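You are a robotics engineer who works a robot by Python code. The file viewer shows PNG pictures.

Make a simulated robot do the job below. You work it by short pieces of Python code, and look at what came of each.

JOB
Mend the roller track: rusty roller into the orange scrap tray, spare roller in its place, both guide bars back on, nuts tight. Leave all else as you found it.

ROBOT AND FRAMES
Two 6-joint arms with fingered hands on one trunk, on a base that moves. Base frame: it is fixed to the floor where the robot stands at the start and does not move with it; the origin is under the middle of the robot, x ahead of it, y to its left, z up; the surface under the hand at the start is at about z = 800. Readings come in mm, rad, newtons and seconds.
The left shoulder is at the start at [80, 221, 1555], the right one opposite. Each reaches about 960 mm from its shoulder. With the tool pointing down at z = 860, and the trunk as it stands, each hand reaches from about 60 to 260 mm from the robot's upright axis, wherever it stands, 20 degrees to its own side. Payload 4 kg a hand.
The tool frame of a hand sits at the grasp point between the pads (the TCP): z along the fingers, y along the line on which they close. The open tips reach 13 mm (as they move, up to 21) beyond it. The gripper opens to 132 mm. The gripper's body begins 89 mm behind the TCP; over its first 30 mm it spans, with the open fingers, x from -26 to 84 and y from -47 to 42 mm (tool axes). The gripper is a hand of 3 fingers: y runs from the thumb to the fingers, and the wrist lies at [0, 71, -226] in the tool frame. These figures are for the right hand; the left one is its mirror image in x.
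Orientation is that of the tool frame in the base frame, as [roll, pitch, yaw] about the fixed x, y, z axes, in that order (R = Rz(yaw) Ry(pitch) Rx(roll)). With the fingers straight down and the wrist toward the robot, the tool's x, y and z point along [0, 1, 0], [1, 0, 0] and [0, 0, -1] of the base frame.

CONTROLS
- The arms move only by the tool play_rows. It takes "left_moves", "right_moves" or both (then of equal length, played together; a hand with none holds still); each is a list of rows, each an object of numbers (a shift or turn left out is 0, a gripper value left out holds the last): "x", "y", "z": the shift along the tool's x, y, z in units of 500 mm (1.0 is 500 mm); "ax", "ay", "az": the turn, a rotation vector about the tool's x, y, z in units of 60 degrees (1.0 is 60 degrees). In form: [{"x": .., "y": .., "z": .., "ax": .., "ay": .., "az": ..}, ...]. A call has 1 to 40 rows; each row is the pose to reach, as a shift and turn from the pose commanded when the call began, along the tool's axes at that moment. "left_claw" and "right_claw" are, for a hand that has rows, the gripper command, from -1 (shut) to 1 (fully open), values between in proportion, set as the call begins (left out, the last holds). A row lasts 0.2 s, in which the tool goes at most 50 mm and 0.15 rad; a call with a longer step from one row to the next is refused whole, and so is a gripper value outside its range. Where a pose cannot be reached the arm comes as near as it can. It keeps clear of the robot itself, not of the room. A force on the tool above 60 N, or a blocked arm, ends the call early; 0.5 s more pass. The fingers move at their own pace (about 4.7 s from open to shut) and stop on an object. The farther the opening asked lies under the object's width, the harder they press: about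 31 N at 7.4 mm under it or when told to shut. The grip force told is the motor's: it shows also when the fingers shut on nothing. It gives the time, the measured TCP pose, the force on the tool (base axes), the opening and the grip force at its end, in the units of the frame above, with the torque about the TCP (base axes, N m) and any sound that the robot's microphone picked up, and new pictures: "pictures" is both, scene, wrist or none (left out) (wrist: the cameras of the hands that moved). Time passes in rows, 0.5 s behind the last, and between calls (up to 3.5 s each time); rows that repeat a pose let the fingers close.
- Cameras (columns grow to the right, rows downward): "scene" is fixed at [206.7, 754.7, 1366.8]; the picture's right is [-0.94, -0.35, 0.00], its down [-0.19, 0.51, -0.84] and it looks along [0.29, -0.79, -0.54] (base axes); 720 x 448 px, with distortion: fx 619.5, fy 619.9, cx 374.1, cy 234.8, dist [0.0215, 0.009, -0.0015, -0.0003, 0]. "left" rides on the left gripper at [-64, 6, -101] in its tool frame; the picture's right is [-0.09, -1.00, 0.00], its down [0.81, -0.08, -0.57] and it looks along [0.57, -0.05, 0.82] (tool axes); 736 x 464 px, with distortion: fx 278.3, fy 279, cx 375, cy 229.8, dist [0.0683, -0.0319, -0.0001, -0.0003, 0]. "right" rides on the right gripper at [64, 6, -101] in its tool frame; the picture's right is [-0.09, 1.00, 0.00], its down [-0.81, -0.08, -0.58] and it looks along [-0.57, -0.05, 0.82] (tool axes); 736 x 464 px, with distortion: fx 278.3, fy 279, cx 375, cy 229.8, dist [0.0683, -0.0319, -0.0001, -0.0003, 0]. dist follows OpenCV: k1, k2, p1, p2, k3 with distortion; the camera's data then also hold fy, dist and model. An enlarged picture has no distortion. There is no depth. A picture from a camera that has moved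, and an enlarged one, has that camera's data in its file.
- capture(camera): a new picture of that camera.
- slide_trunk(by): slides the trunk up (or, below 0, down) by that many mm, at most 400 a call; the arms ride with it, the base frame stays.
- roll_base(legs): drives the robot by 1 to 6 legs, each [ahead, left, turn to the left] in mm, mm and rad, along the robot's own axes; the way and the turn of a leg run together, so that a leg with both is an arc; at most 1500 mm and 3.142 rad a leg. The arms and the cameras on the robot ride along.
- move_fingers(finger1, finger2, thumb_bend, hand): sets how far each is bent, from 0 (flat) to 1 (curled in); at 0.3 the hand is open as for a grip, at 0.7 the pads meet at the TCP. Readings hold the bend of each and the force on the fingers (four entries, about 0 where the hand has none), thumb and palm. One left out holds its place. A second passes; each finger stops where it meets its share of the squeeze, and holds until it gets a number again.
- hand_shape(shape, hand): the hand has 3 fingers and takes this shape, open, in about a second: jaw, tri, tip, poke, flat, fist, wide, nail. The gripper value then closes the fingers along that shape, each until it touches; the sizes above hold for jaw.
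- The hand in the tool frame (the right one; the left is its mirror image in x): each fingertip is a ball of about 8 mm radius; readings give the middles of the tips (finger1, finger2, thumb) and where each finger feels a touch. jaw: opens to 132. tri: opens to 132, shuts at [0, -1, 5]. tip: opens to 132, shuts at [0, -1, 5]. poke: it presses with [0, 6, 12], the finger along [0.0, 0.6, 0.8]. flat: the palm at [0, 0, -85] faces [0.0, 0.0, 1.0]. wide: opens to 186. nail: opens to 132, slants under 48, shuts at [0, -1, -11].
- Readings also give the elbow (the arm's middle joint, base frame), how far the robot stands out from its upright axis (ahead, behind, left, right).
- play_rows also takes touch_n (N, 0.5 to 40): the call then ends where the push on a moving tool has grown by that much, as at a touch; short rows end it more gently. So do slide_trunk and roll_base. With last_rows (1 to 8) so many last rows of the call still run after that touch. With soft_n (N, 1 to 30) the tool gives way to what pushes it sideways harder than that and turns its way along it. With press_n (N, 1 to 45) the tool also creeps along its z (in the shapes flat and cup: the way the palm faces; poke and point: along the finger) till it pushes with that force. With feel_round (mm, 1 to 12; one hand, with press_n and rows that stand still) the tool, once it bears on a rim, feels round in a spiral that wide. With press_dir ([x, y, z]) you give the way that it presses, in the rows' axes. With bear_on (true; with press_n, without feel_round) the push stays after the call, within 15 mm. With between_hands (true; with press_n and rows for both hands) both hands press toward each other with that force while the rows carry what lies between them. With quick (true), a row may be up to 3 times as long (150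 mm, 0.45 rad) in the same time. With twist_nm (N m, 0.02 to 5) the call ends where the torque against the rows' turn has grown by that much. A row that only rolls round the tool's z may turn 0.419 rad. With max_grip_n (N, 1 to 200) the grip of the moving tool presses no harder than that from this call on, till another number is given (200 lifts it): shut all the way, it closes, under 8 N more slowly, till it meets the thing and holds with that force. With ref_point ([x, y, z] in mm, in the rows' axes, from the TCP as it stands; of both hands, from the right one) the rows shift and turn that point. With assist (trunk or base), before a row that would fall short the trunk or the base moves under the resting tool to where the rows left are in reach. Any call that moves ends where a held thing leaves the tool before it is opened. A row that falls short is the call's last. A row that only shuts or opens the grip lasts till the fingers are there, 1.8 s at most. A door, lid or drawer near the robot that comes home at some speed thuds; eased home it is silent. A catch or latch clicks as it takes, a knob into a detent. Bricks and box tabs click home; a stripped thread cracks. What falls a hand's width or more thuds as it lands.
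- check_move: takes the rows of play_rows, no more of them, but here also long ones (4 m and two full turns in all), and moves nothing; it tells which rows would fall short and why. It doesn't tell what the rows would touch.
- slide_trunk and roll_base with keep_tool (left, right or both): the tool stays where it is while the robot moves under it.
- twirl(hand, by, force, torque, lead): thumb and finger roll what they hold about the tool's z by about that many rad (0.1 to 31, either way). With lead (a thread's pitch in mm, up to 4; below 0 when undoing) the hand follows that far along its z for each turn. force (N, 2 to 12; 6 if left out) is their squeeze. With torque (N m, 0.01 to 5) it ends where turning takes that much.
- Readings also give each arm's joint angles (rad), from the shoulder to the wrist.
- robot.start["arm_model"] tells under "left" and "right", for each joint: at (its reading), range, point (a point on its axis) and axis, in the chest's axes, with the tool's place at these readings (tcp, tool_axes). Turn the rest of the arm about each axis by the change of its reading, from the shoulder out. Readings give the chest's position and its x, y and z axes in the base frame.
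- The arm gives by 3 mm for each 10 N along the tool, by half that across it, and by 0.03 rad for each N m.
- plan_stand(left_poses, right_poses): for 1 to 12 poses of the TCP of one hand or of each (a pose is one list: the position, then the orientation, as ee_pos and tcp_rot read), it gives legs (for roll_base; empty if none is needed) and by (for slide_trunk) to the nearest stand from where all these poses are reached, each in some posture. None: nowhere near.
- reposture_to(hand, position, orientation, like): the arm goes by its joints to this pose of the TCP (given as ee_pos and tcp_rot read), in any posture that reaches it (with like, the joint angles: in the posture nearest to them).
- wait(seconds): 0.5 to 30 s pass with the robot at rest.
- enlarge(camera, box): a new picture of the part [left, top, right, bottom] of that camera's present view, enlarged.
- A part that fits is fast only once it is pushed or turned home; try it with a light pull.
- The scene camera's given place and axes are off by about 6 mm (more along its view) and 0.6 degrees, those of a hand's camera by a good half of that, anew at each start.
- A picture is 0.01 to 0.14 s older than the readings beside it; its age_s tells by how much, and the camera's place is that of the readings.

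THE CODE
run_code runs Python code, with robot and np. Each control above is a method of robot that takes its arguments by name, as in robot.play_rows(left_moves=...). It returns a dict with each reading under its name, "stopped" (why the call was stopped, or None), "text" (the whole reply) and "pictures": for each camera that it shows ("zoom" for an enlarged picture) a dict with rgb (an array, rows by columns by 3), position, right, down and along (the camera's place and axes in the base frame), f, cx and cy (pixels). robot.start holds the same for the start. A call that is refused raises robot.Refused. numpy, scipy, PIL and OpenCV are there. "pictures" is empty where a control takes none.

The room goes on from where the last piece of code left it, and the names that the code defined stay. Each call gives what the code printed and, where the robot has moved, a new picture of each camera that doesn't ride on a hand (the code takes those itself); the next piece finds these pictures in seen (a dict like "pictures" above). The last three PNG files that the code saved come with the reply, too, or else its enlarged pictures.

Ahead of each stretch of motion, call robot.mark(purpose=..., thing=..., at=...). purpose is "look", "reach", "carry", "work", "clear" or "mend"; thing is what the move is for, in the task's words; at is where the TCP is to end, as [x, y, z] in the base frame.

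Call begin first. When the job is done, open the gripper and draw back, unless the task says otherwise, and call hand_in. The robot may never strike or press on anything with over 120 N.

Request:
begin()

```text
The code runs in /workdir/runs/start0.
clock: 0.0
left_ee_pos: [576.9, 399.3, 947.3]
left_tcp_rot: [-3.141, 0.0, 1.571]
left_wrist_force: [0.0, 1.1, 0.4]
left_torque: [0.0, 0.0, -0.02]
left_gripper_width: 132.1
left_gripper_force: 0.0
left_shape: jaw
left_bend: [0.3, 0.3, 0.3]
left_finger forces: [0.0, 0.0, 0.1, 0.0, 0.1, 0.0]
left_fingertips: [[-11.5, 74.0, 4.9], [11.7, 74.4, 5.0], [0.3, -75.4, 4.0]]
left_joint angles: [0.305, 0.686, 0.0, 0.656, -0.215, -2.007, -0.328]
left_elbow: [333.9, 299.8, 1287.2]
right_ee_pos: [597.3, -119.1, 946.5]
right_tcp_rot: [-3.141, 0.002, 1.571]
right_wrist_force: [-0.4, -0.1, 0.0]
right_torque: [-0.02, -0.01, -0.03]
right_gripper_width: 131.9
right_gripper_force: 0.0
right_shape: jaw
right_bend: [0.3, 0.3, 0.3]
right_finger forces: [0.1, 0.1, 0.0, 0.0, 0.1, 0.0]
right_fingertips: [[12.0, 74.3, 5.2], [-12.7, 73.7, 4.5], [-0.8, -74.9, 4.0]]
right_joint angles: [-0.173, 0.693, 0.0, 0.646, 0.122, -2.023, 0.187]
right_elbow: [344.7, -175.3, 1289.0]
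trunk travel left (down, up): [-807.0, 33.0]
robot x, y, heading: [1.6, -0.1, -0.002]
stands out: [728.0, 290.0, 449.0, 303.0]
chest position: [5.4, 0.8, 1554.6]
chest axes: [[1.0, 0.0, -0.0035], [0.0, 1.0, -0.0008], [0.0035, 0.0008, 1.0]]
at 0 s; pictures: scene
```

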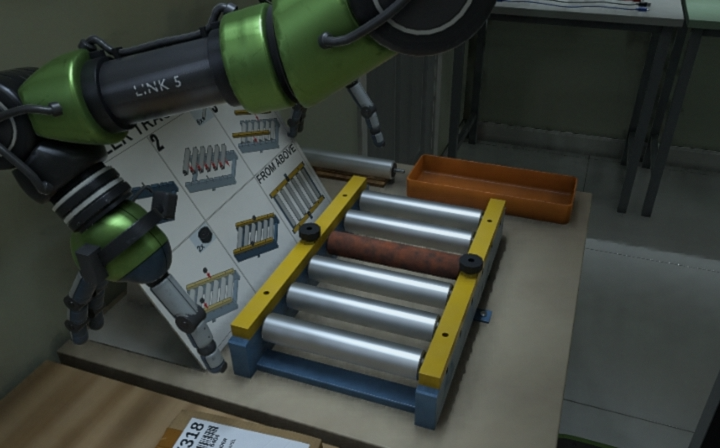

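```python
from PIL import Image
import cv2, json
def save(p,name,scale=1):
    im=Image.fromarray(np.asarray(p['rgb']).astype(np.uint8))
    if scale!=1: im=im.resize((int(im.width*scale),int(im.height*scale)),Image.LANCZOS)
    im.save(name)
print(robot.start.keys())
L0=robot.capture(camera='left'); R0=robot.capture(camera='right'); S0=robot.capture(camera='scene')
print(L0['text'])
for k,r in (('left',L0),('right',R0),('scene',S0)):
    p=r['pictures'][k]; print(k,{a:b for a,b in p.items() if a!='rgb'})
    save(p,k+'0.png',2)
print(robot.start['arm_model'])
```

```text
dict_keys(['stopped', 'text', 'clock', 'left_ee_pos', 'left_tcp_rot', 'left_wrist_force', 'left_torque', 'left_gripper_width', 'left_gripper_force', 'left_shape', 'left_bend', 'left_finger forces', 'left_fingertips', 'left_joint angles', 'left_elbow', 'right_ee_pos', 'right_tcp_rot', 'right_wrist_force', 'right_torque', 'right_gripper_width', 'right_gripper_force', 'right_shape', 'right_bend', 'right_finger forces', 'right_fingertips', 'right_joint angles', 'right_elbow', 'trunk travel left (down, up)', 'robot x, y, heading', 'stands out', 'chest position', 'chest axes', 'pictures', 'arm_model'])
taken
left {'position': array([ 584.6,  334.5, 1047.7]), 'right': array([-9.956e-01, -9.410e-02,  1.000e-04]), 'down': array([-0.077 ,  0.8149,  0.5744]), 'along': array([-0.0541,  0.572 , -0.8185]), 'f': 278.3, 'cx': 375.0, 'cy': 229.8, 'fy': 279.0, 'dist': array([ 0.0683, -0.0319, -0.0001, -0.0003,  0.    ]), 'model': 'radial', 'age_s': 0.028}
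right {'position': array([ 603.9,  -55.2, 1049.1]), 'right': array([ 0.9958, -0.0915, -0.002 ]), 'down': array([-0.0738, -0.8153,  0.5744]), 'along': array([-0.0541, -0.5718, -0.8186]), 'f': 278.3, 'cx': 375.0, 'cy': 229.8, 'fy': 279.0, 'dist': array([ 0.0683, -0.0319, -0.0001, -0.0003,  0.    ]), 'model': 'radial', 'age_s': 0.027}
scene {'position': array([ 206.7,  754.7, 1366.8]), 'right': array([-0.9369, -0.3495,  0.    ]), 'down': array([-0.1901,  0.5095, -0.8392]), 'along': array([ 0.2933, -0.7862, -0.5439]), 'f': 619.5, 'cx': 374.1, 'cy': 234.8, 'fy': 619.9, 'dist': array([ 0.0215,  0.009 , -0.0015, -0.0003,  0.    ]), 'model': 'radial', 'age_s': 0.021}
{'left': {'at': [0.30561, 0.68609, 0.0, 0.65659, -0.21415, -2.00643, -0.32882], 'range': [[-1.8675, 1.8675], [-1.15192, 2.16421], [0.0, 0.0], [0.03491, 2.56563], [-2.86234, 2.86234], [-2.00713, 2.00713], [-3.00197, 3.00197]], 'point': [[74.2, 219.6, 104.2], [74.5, 219.6, 0.6], [142.8, 241.1, -86.2], [330.0, 300.2, -264.6], [423.7, 329.7, -325.9], [640.0, 397.9, -377.7], [595.3, 397.9, -431.6]], 'axis': [[-0.0035, -0.0008, 1.0], [0.3009, -0.9537, 0.0003], [0.0, 0.0, 0.0], [0.3009, -0.9537, 0.0003], [-0.9298, -0.2933, 0.2226], [0.2489, -0.9462, -0.2069], [0.6383, -0.0004, 0.7698]], 'slides': [False, False, False, False, False, False, False], 'tcp': [570.6, 398.1, -603.7], 'tool_axes': [[-0.0004, 1.0, 0.0008], [1.0, 0.0004, 0.0058], [0.0058, 0.0008, -1.0]]}, 'right': {'at': [-0.17261, 0.69202, 0.0, 0.64542, 0.12252, -2.02301, 0.18675], 'range': [[-1.8675, 1.8675], [-1.15192, 2.16421], [0.0, 0.0], [0.03491, 2.56563], [-2.86234, 2.86234], [-2.00713, 2.00713], [-3.00197, 3.00197]], 'point': [[74.2, -222.1, 103.8], [74.5, -222.0, 0.2], [145.6, -209.6, -86.1], [340.0, -175.7, -263.3], [436.5, -158.9, -325.2], [659.6, -120.0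, -378.1], [614.9, -119.9, -432.0]], 'axis': [[0.0035, 0.0008, -1.0], [0.1718, -0.9851, -0.0002], [0.0, 0.0, 0.0], [0.1718, -0.9851, -0.0002], [0.9593, 0.1673, -0.2276], [0.1431, -0.9825, -0.1192], [-0.6383, 0.0005, -0.7698]], 'slides': [False, False, False, False, False, False, False], 'tcp': [590.2, -119.8, -604.1], 'tool_axes': [[-0.0001, 1.0, 0.0007], [1.0, 0.0001, 0.0059], [0.0059, 0.0007, -1.0]]}}
at 0 s; pictures: left0.png, right0.png, scene0.png
```

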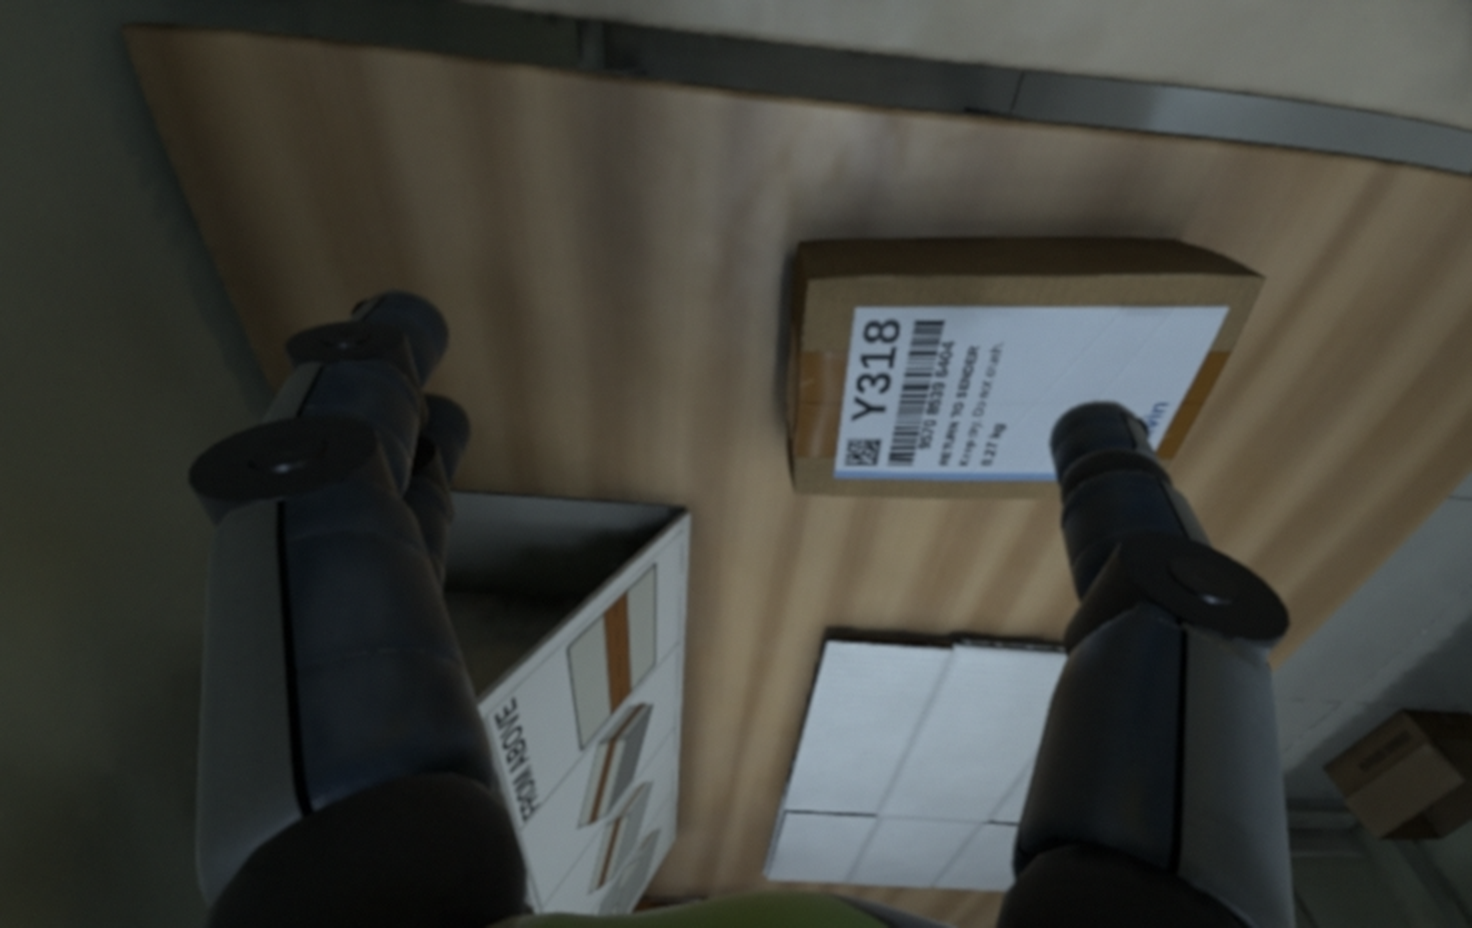

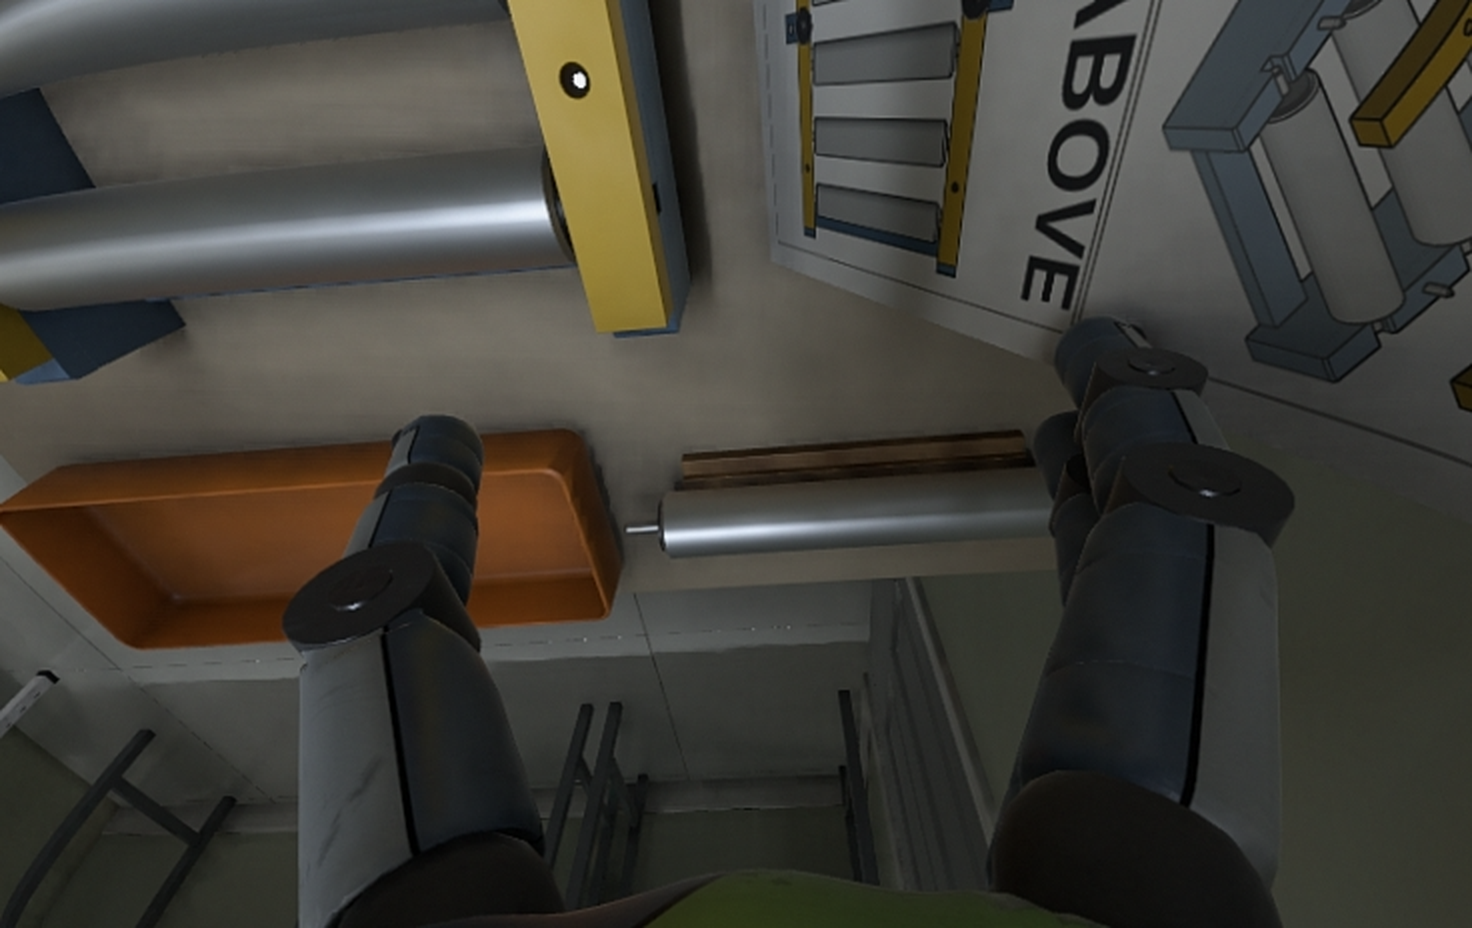

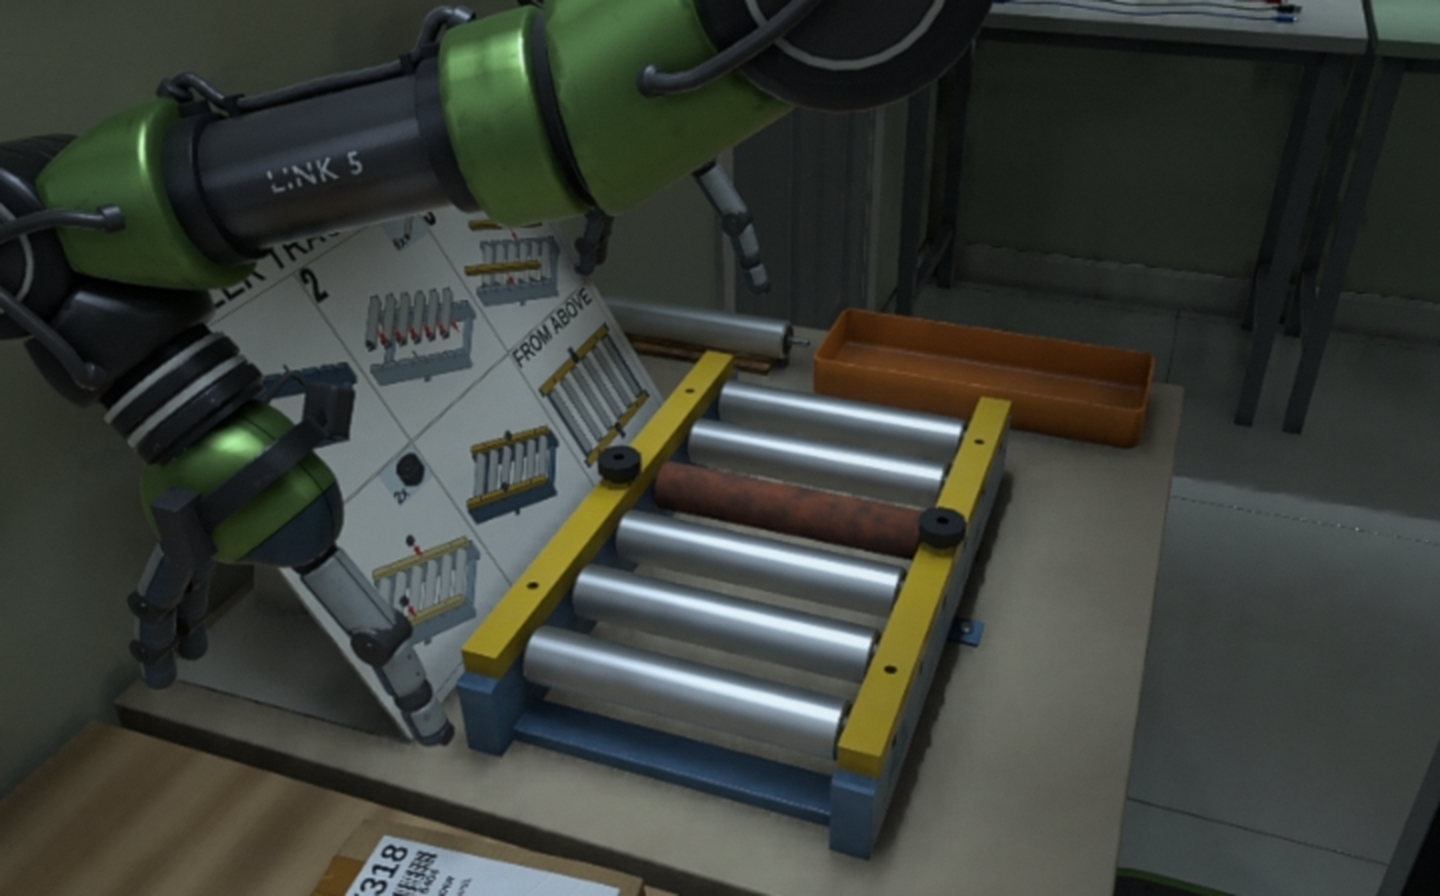

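```python
def enl(cam,box,name):
    r=robot.enlarge(camera=cam,box=box); p=r['pictures']['zoom']; save(p,name)
    print(name,p['rgb'].shape,{a:b for a,b in p.items() if a!='rgb'})
    return p
Z1=enl('scene',[120,90,340,330],'z1.png')
Z2=enl('scene',[210,160,530,440],'z2.png')
Z3=enl('scene',[280,130,600,250],'z3.png')
```

```text
z1.png (450, 720, 3) {'position': array([ 206.7,  754.7, 1366.8]), 'right': array([-0.9369, -0.3495,  0.    ]), 'down': array([-0.1901,  0.5095, -0.8392]), 'along': array([ 0.2933, -0.7862, -0.5439]), 'f': 1163.9, 'cx': 629.5, 'cy': 271.2, 'age_s': 0.021}
z2.png (450, 720, 3) {'position': array([ 206.7,  754.7, 1366.8]), 'right': array([-0.9369, -0.3495,  0.    ]), 'down': array([-0.1901,  0.5095, -0.8392]), 'along': array([ 0.2933, -0.7862, -0.5439]), 'f': 997.2, 'cx': 366.4, 'cy': 120.1, 'age_s': 0.021}
z3.png (450, 720, 3) {'position': array([ 206.7,  754.7, 1366.8]), 'right': array([-0.9369, -0.3495,  0.    ]), 'down': array([-0.1901,  0.5095, -0.8392]), 'along': array([ 0.2933, -0.7862, -0.5439]), 'f': 1396.8, 'cx': 212.0, 'cy': 325.5, 'age_s': 0.021}
at 0 s; pictures: z1.png, z2.png, z3.png
```

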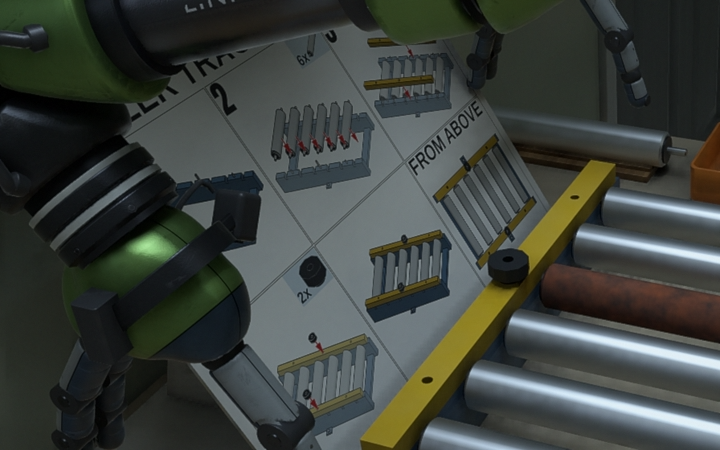

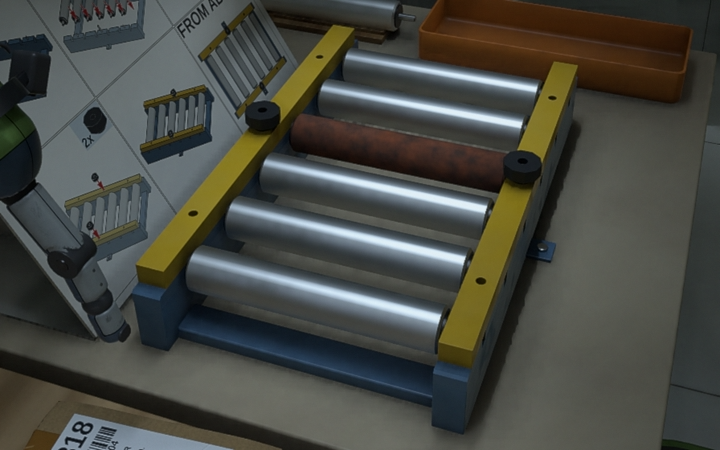

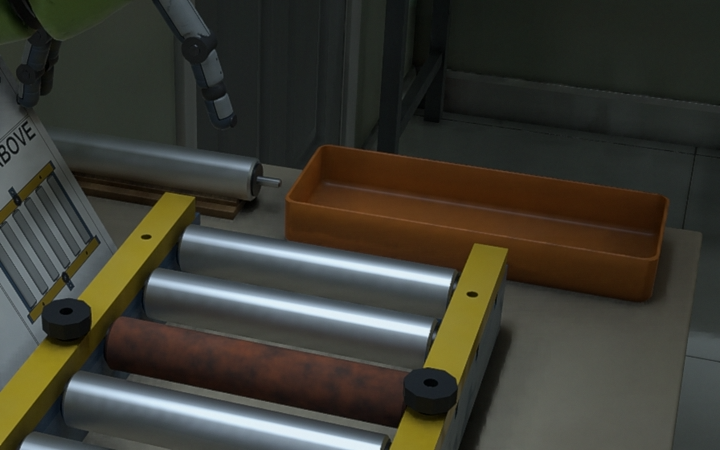

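```python
def enl(cam,box,name,scale=2):
    r=robot.enlarge(camera=cam,box=box); p=r['pictures']['zoom']; save(p,name,scale)
    print(name,p['rgb'].shape,p['f'],p['cx'],p['cy'])
    return p
Z4=enl('scene',[250,195,370,270],'z4.png')
Z5=enl('scene',[410,230,530,305],'z5.png')
Z6=enl('scene',[170,95,310,200],'z6.png')
```

```text
z4.png (450, 720, 3) 3719.2 744.2 238.7
z5.png (450, 720, 3) 3719.2 -215.3 28.6
z6.png (450, 720, 3) 2660.8 934.4 598.5
at 0 s; pictures: z4.png, z5.png, z6.png
```

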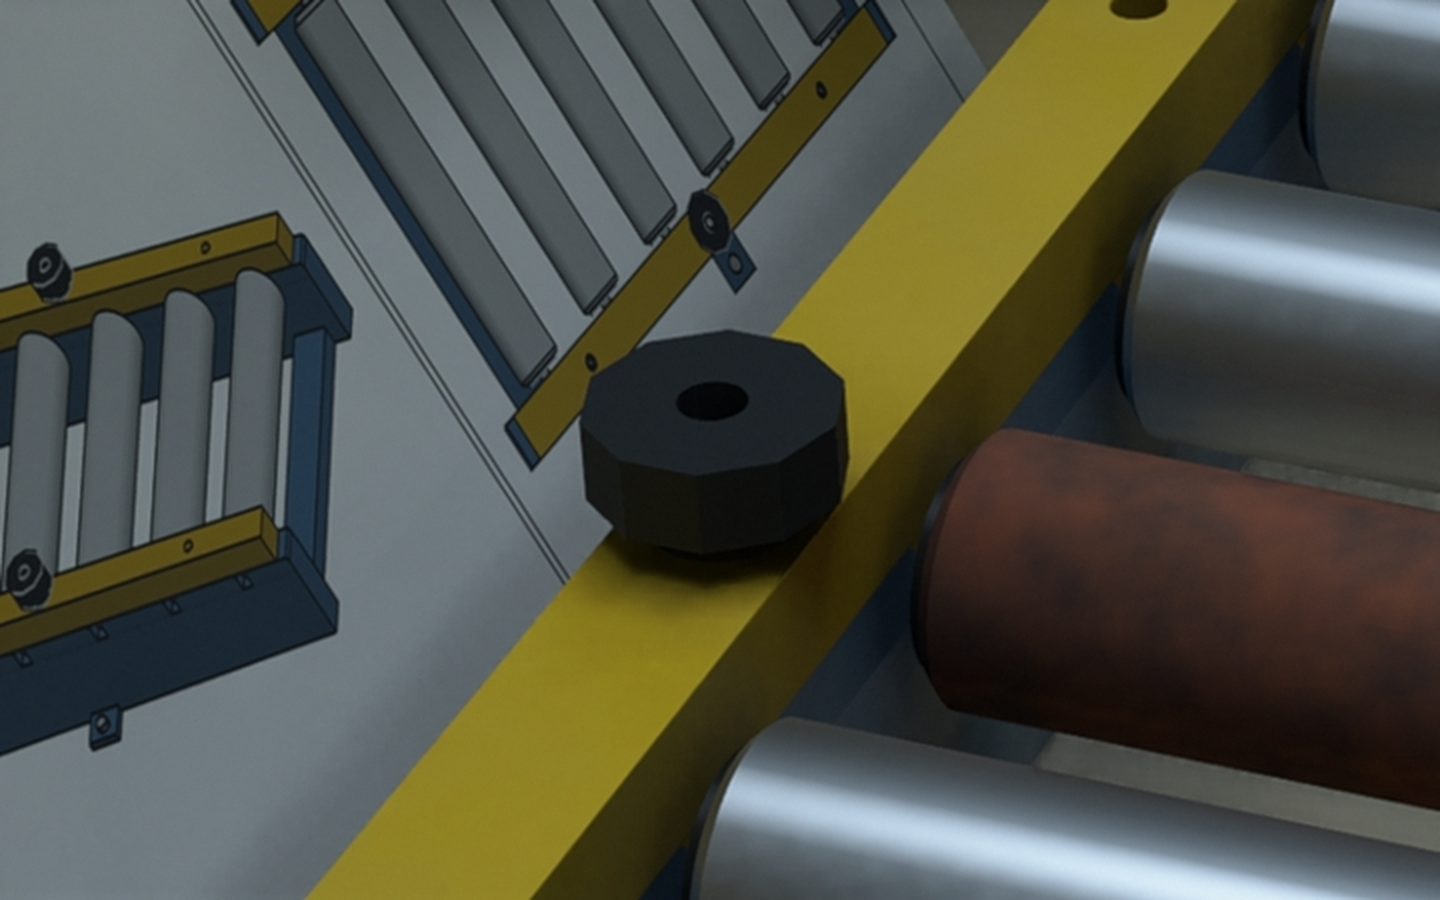

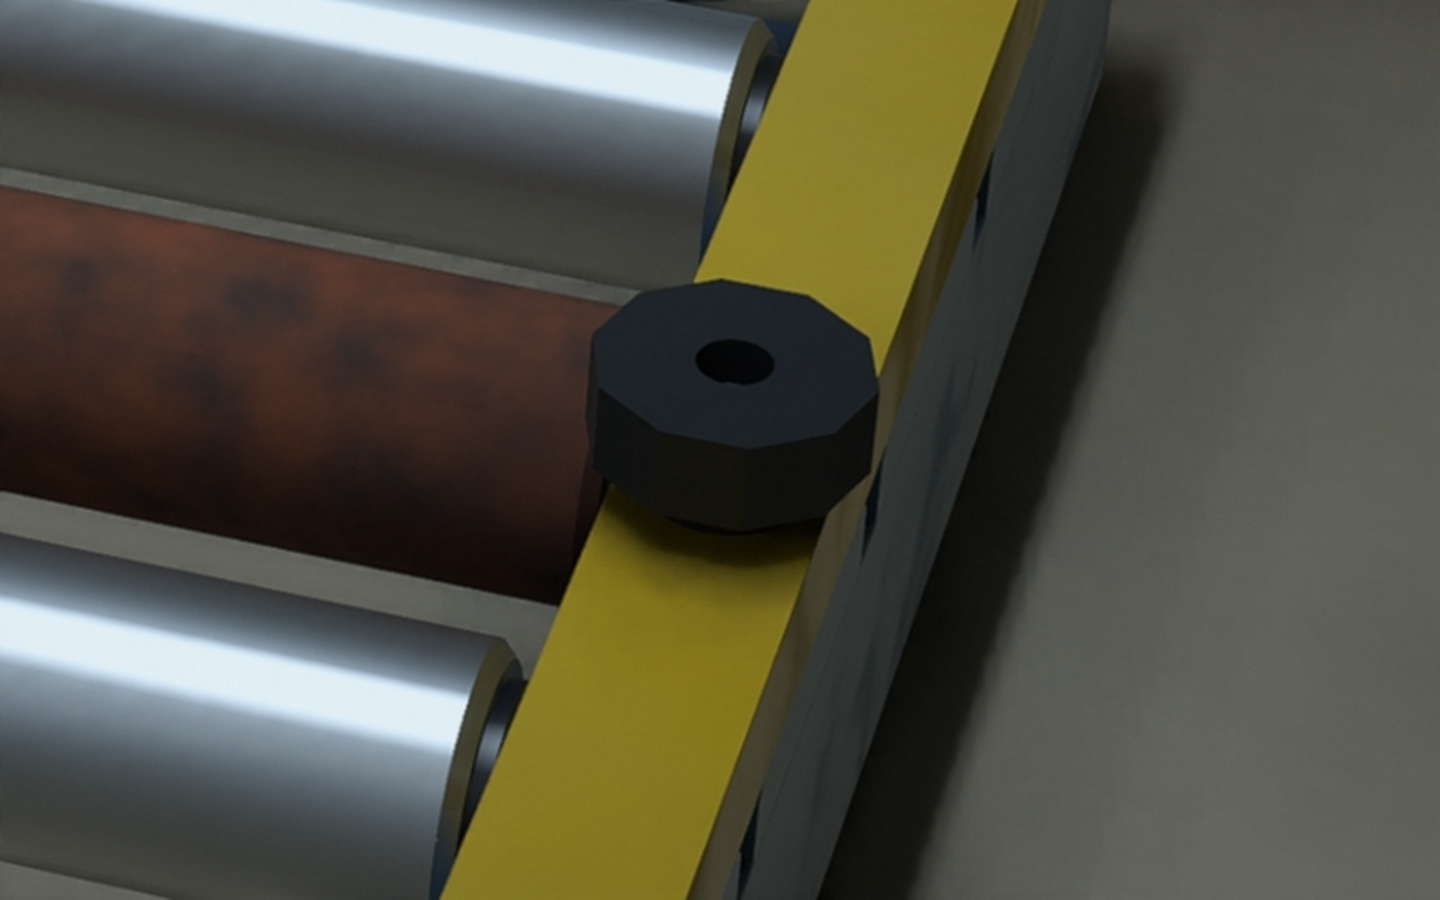

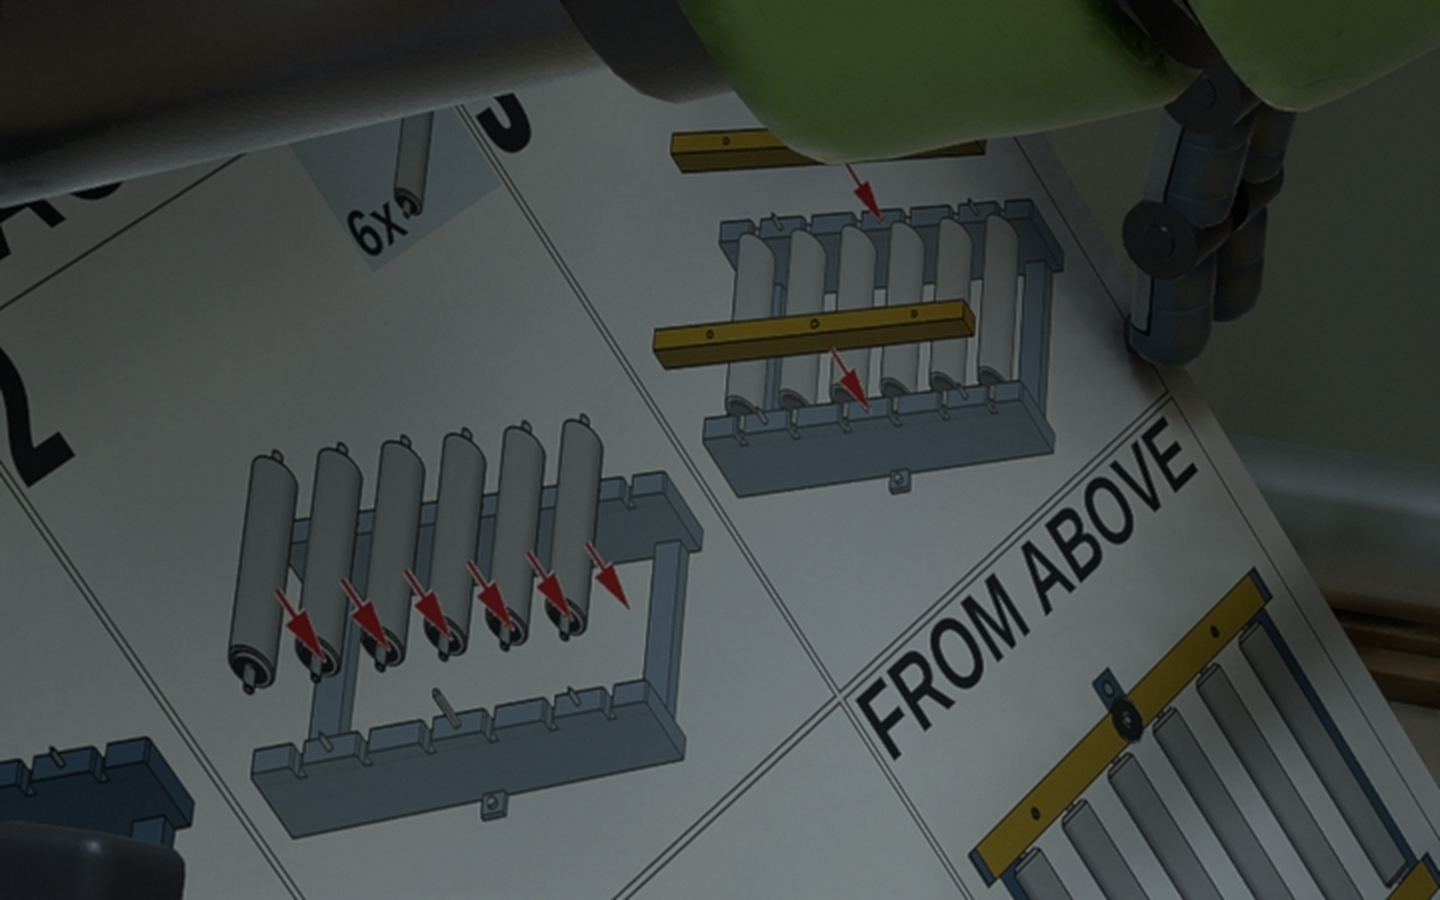

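```python
Z7=enl('scene',[200,285,340,380],'z7.png')
Z8=enl('scene',[360,320,520,430],'z8.png')
Z9=enl('right',[540,0,736,200],'z9.png')
```

```text
z7.png (450, 720, 3) 2937.9 852.8 -238.0
z8.png (450, 720, 3) 2539.0 90.1 -348.8
z9.png (461, 736, 3) 617.8 -213.8 524.5
at 0 s; pictures: z7.png, z8.png, z9.png
```

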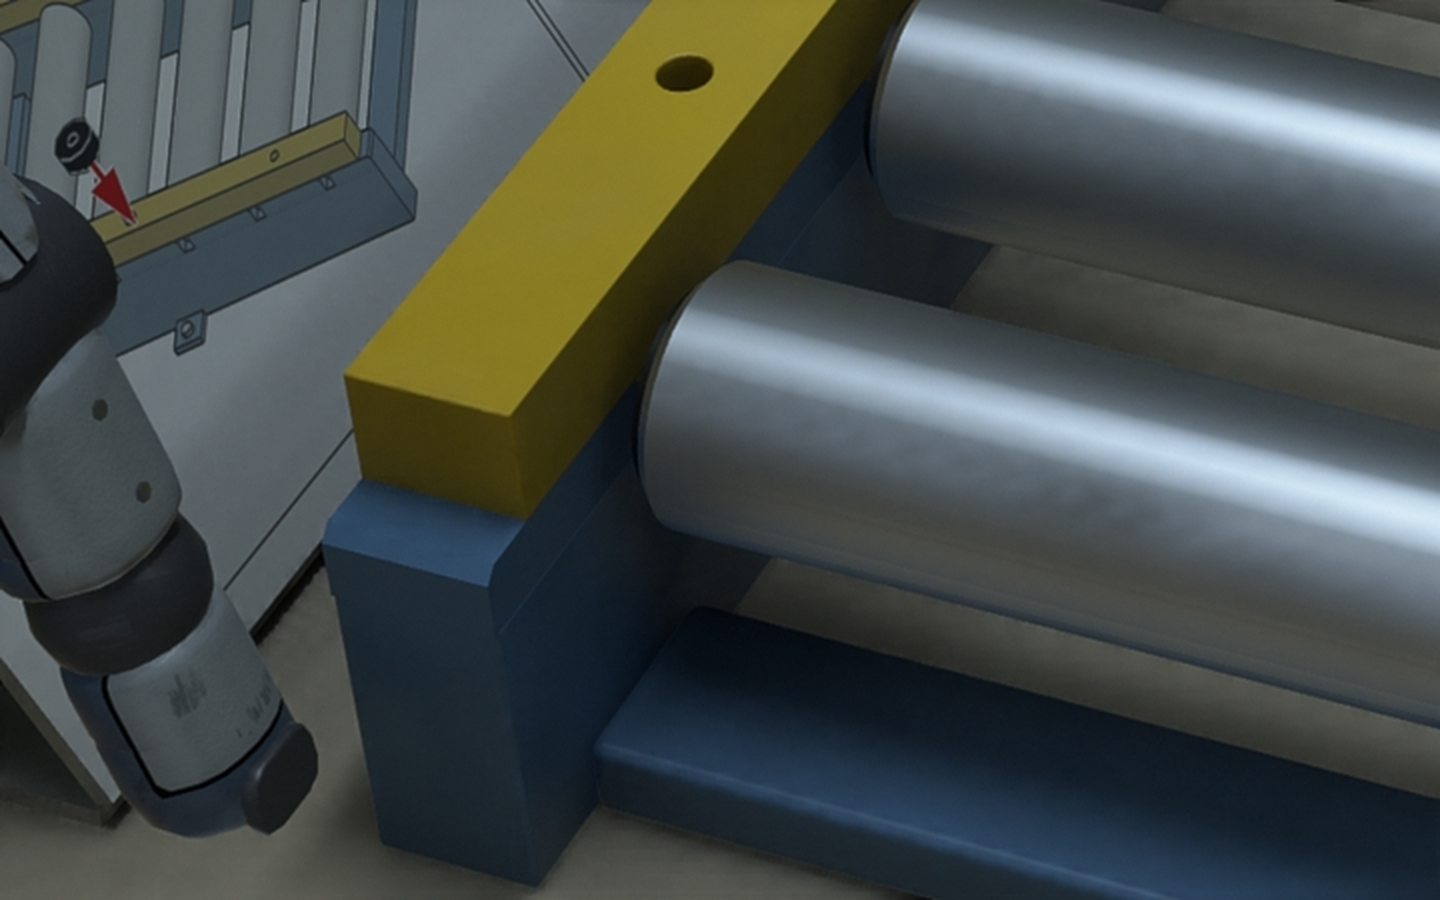

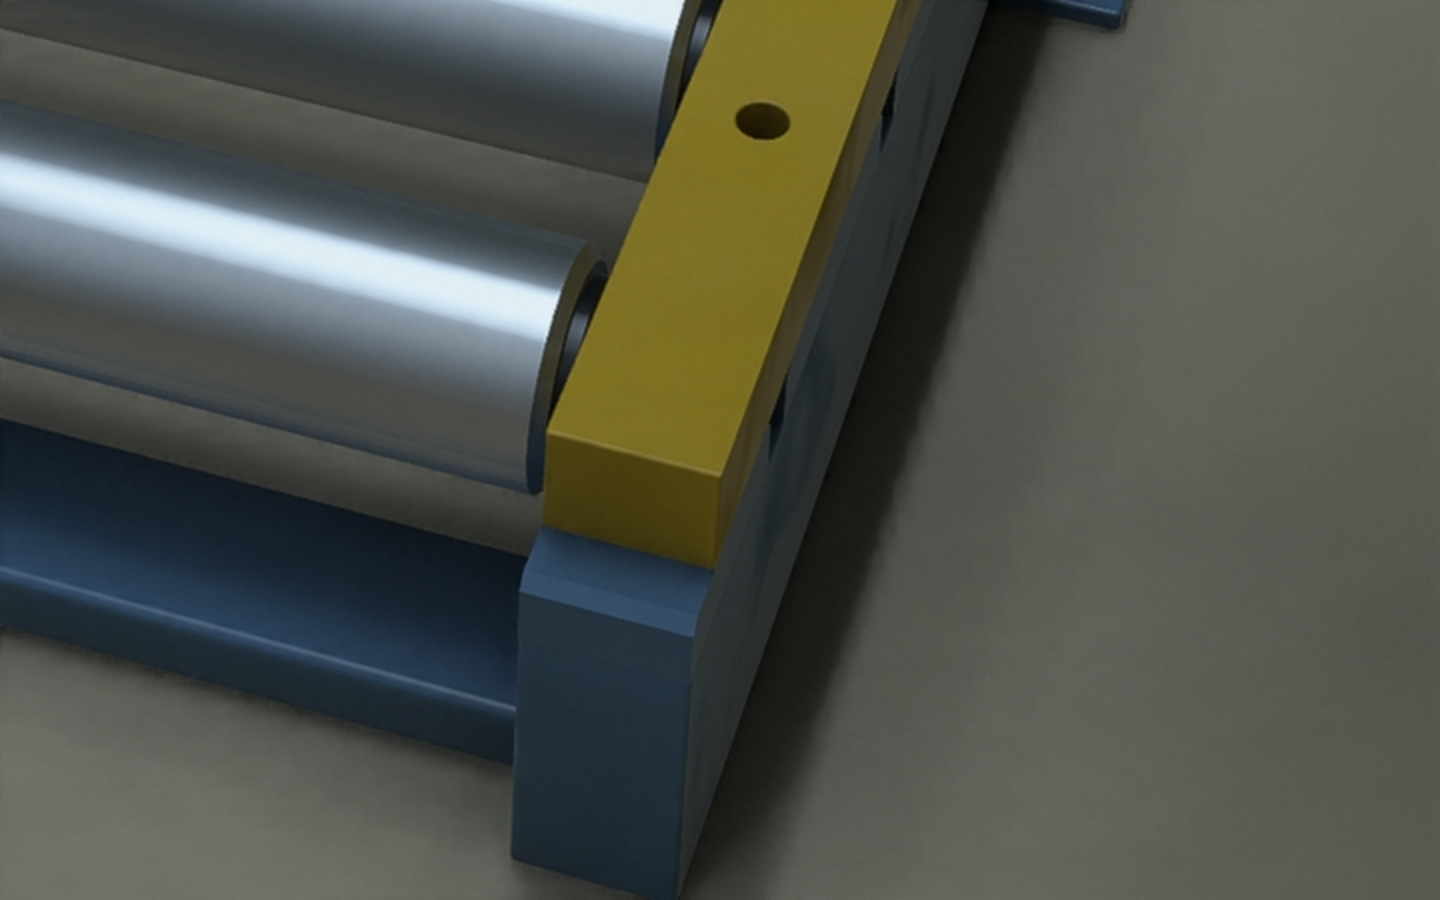

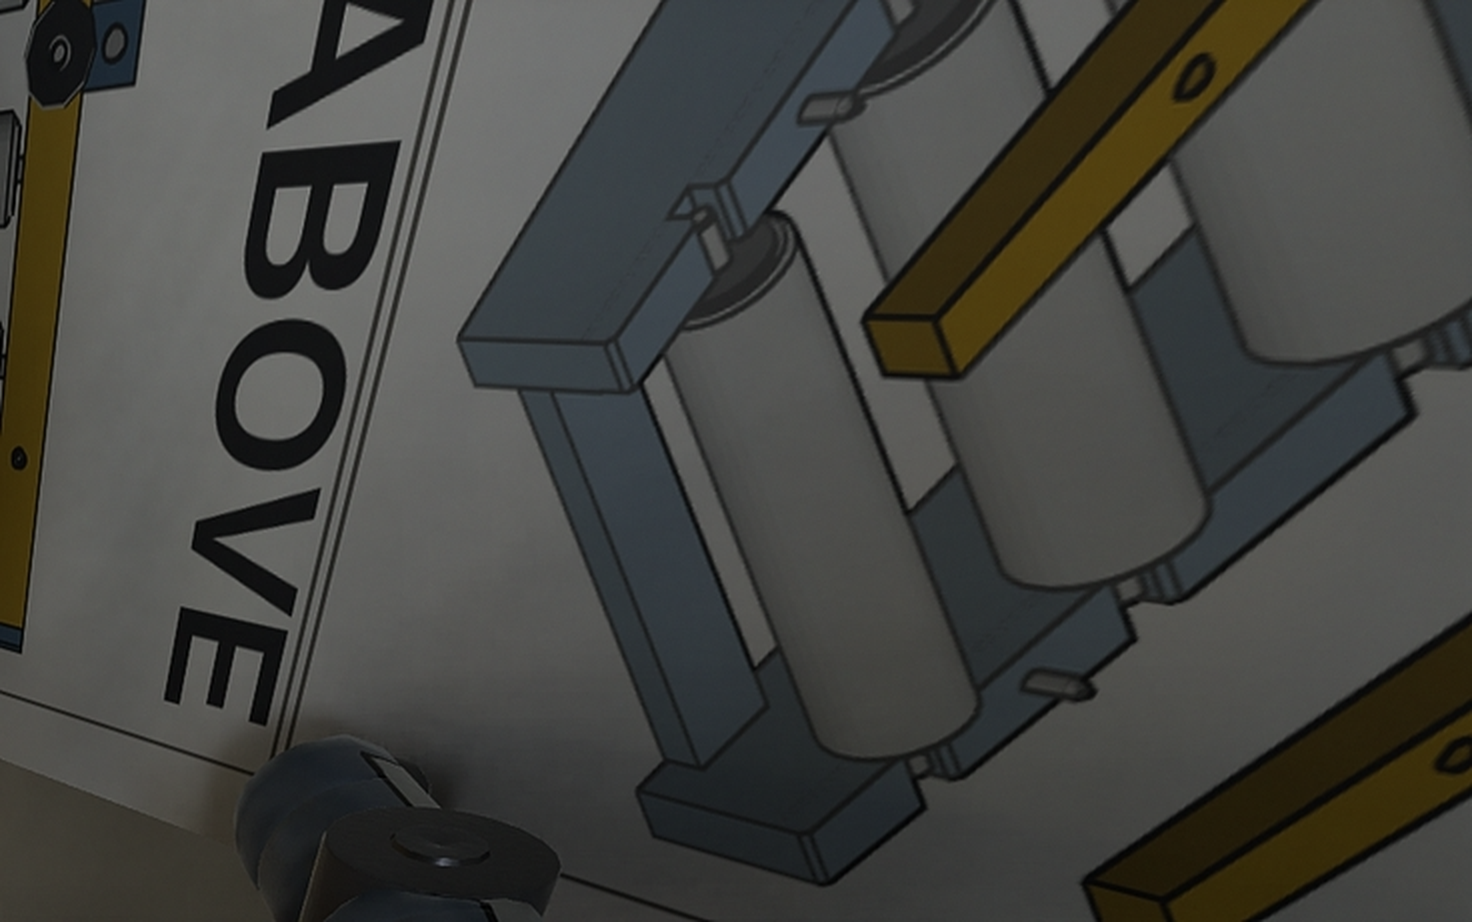

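```python
from scipy.spatial.transform import Rotation as Rot
np.set_printoptions(precision=1,suppress=True)
def ray(p,u,v,s=1):
    # u,v in picture saved at scale s
    u=(u+0.5)/s-0.5; v=(v+0.5)/s-0.5
    f=p['f']; fy=p.get('fy',f)
    if 'dist' in p and p['dist'] is not None:
        K=np.array([[f,0,p['cx']],[0,fy,p['cy']],[0,0,1.]])
        xy=cv2.undistortPointsIter(np.array([[[u,v]]],float),K,np.array(p['dist'],float),None,None,(3,100,1e-9))[0,0]
    else: xy=np.array([(u-p['cx'])/f,(v-p['cy'])/fy])
    d=np.array(p['right'])*xy[0]+np.array(p['down'])*xy[1]+np.array(p['along'])
    return np.array(p['position'],float),d/np.linalg.norm(d)
def onz(p,u,v,z,s=2):
    o,d=ray(p,u,v,s); return o+d*(z-o[2])/d[2]
def proj(p,X,s=2):
    X=np.atleast_2d(np.array(X,float))-np.array(p['position'])
    c=np.stack([X@np.array(p['right']),X@np.array(p['down']),X@np.array(p['along'])],1)
    f=p['f']; fy=p.get('fy',f)
    K=np.array([[f,0,p['cx']],[0,fy,p['cy']],[0,0,1.]])
    d=np.array(p['dist'],float) if 'dist' in p else np.zeros(5)
    uv=cv2.projectPoints(c,np.zeros(3),np.zeros(3),K,d)[0][:,0]
    return (uv+0.5)*s-0.5
def tri(*rays):
    A=np.zeros((3,3));b=np.zeros(3)
    for o,d in rays:
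        M=np.eye(3)-np.outer(d,d);A+=M;b+=M@o
    X=np.linalg.solve(A,b)
    return X,[round(float(np.linalg.norm(np.cross(X-o,d))),1) for o,d in rays]
s0=S0['pictures']['scene']; r0=R0['pictures']['right']; l0=L0['pictures']['left']
print('far bar hole',tri(ray(Z3,146,237,1),ray(r0,575,80,2)))
print('far bar end corner near',tri(ray(Z3,195,197,1),ray(r0,597,332,2)))
print('far bar end corner far',tri(ray(Z3,165,193,1),ray(r0,667,326,2)))
print('spare axle tip',tri(ray(Z3,279,183,1),ray(r0,627,530,2)))
print('cradle corner',tri(ray(Z3,234,219,1),ray(r0,683,455,2)))
print('right thumb tip',proj(s0,[597.3-75,-119.9,942.5]), 'left thumb', proj(s0,[576.9-75.4,399.6,943.3]),'fingers',proj(s0,[[576.9+74,399.3-11.5,942.4],[576.9+74,399.3+11.5,942.4]]))
for z in (870,880,890):
    print(z,'holes',onz(Z3,146,237,z,1),onz(Z7,684,73,z),onz(Z3,472,294,z,1),onz(Z8,762,121,z))
print('base corners',onz(Z7,382,842,800),onz(Z7,538,885,800),onz(Z8,512,857,800),onz(Z8,678,900,800))
```

```text
far bar hole (array([558.8, -55.2, 871.7]), [0.9, 0.9])
far bar end corner near (array([ 547. , -121.7,  873.6]), [0.4, 0.4])
far bar end corner far (array([ 570.7, -121.4,  873.1]), [1.1, 1.1])
spare axle tip (array([ 520.6, -247.3,  829.6]), [0.1, 0.1])
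cradle corner (array([ 551.4, -221.2,  802.5]), [0.5, 0.5])
right thumb tip [[760.9 286.5]] left thumb [[431.9 716.8]] fingers [[196.7 632.3]
 [164.7 660.2]]
870 holes [560.6 -57.2 870. ] [556.8 213.5 870. ] [323.3 -61.7 870. ] [320.4 210.3 870. ]
880 holes [553.5 -40.8 880. ] [549.8 224.4 880. ] [320.9 -45.3 880. ] [318.1 221.3 880. ]
890 holes [546.4 -24.5 890. ] [542.7 235.3 890. ] [318.6 -28.9 890. ] [315.8 232.2 890. ]
base corners [564.2 295.4 800. ] [541.1 295.  800. ] [329.9 292.4 800. ] [306.2 291.5 800. ]
at 0 s; pictures: none, as the robot has not moved
```

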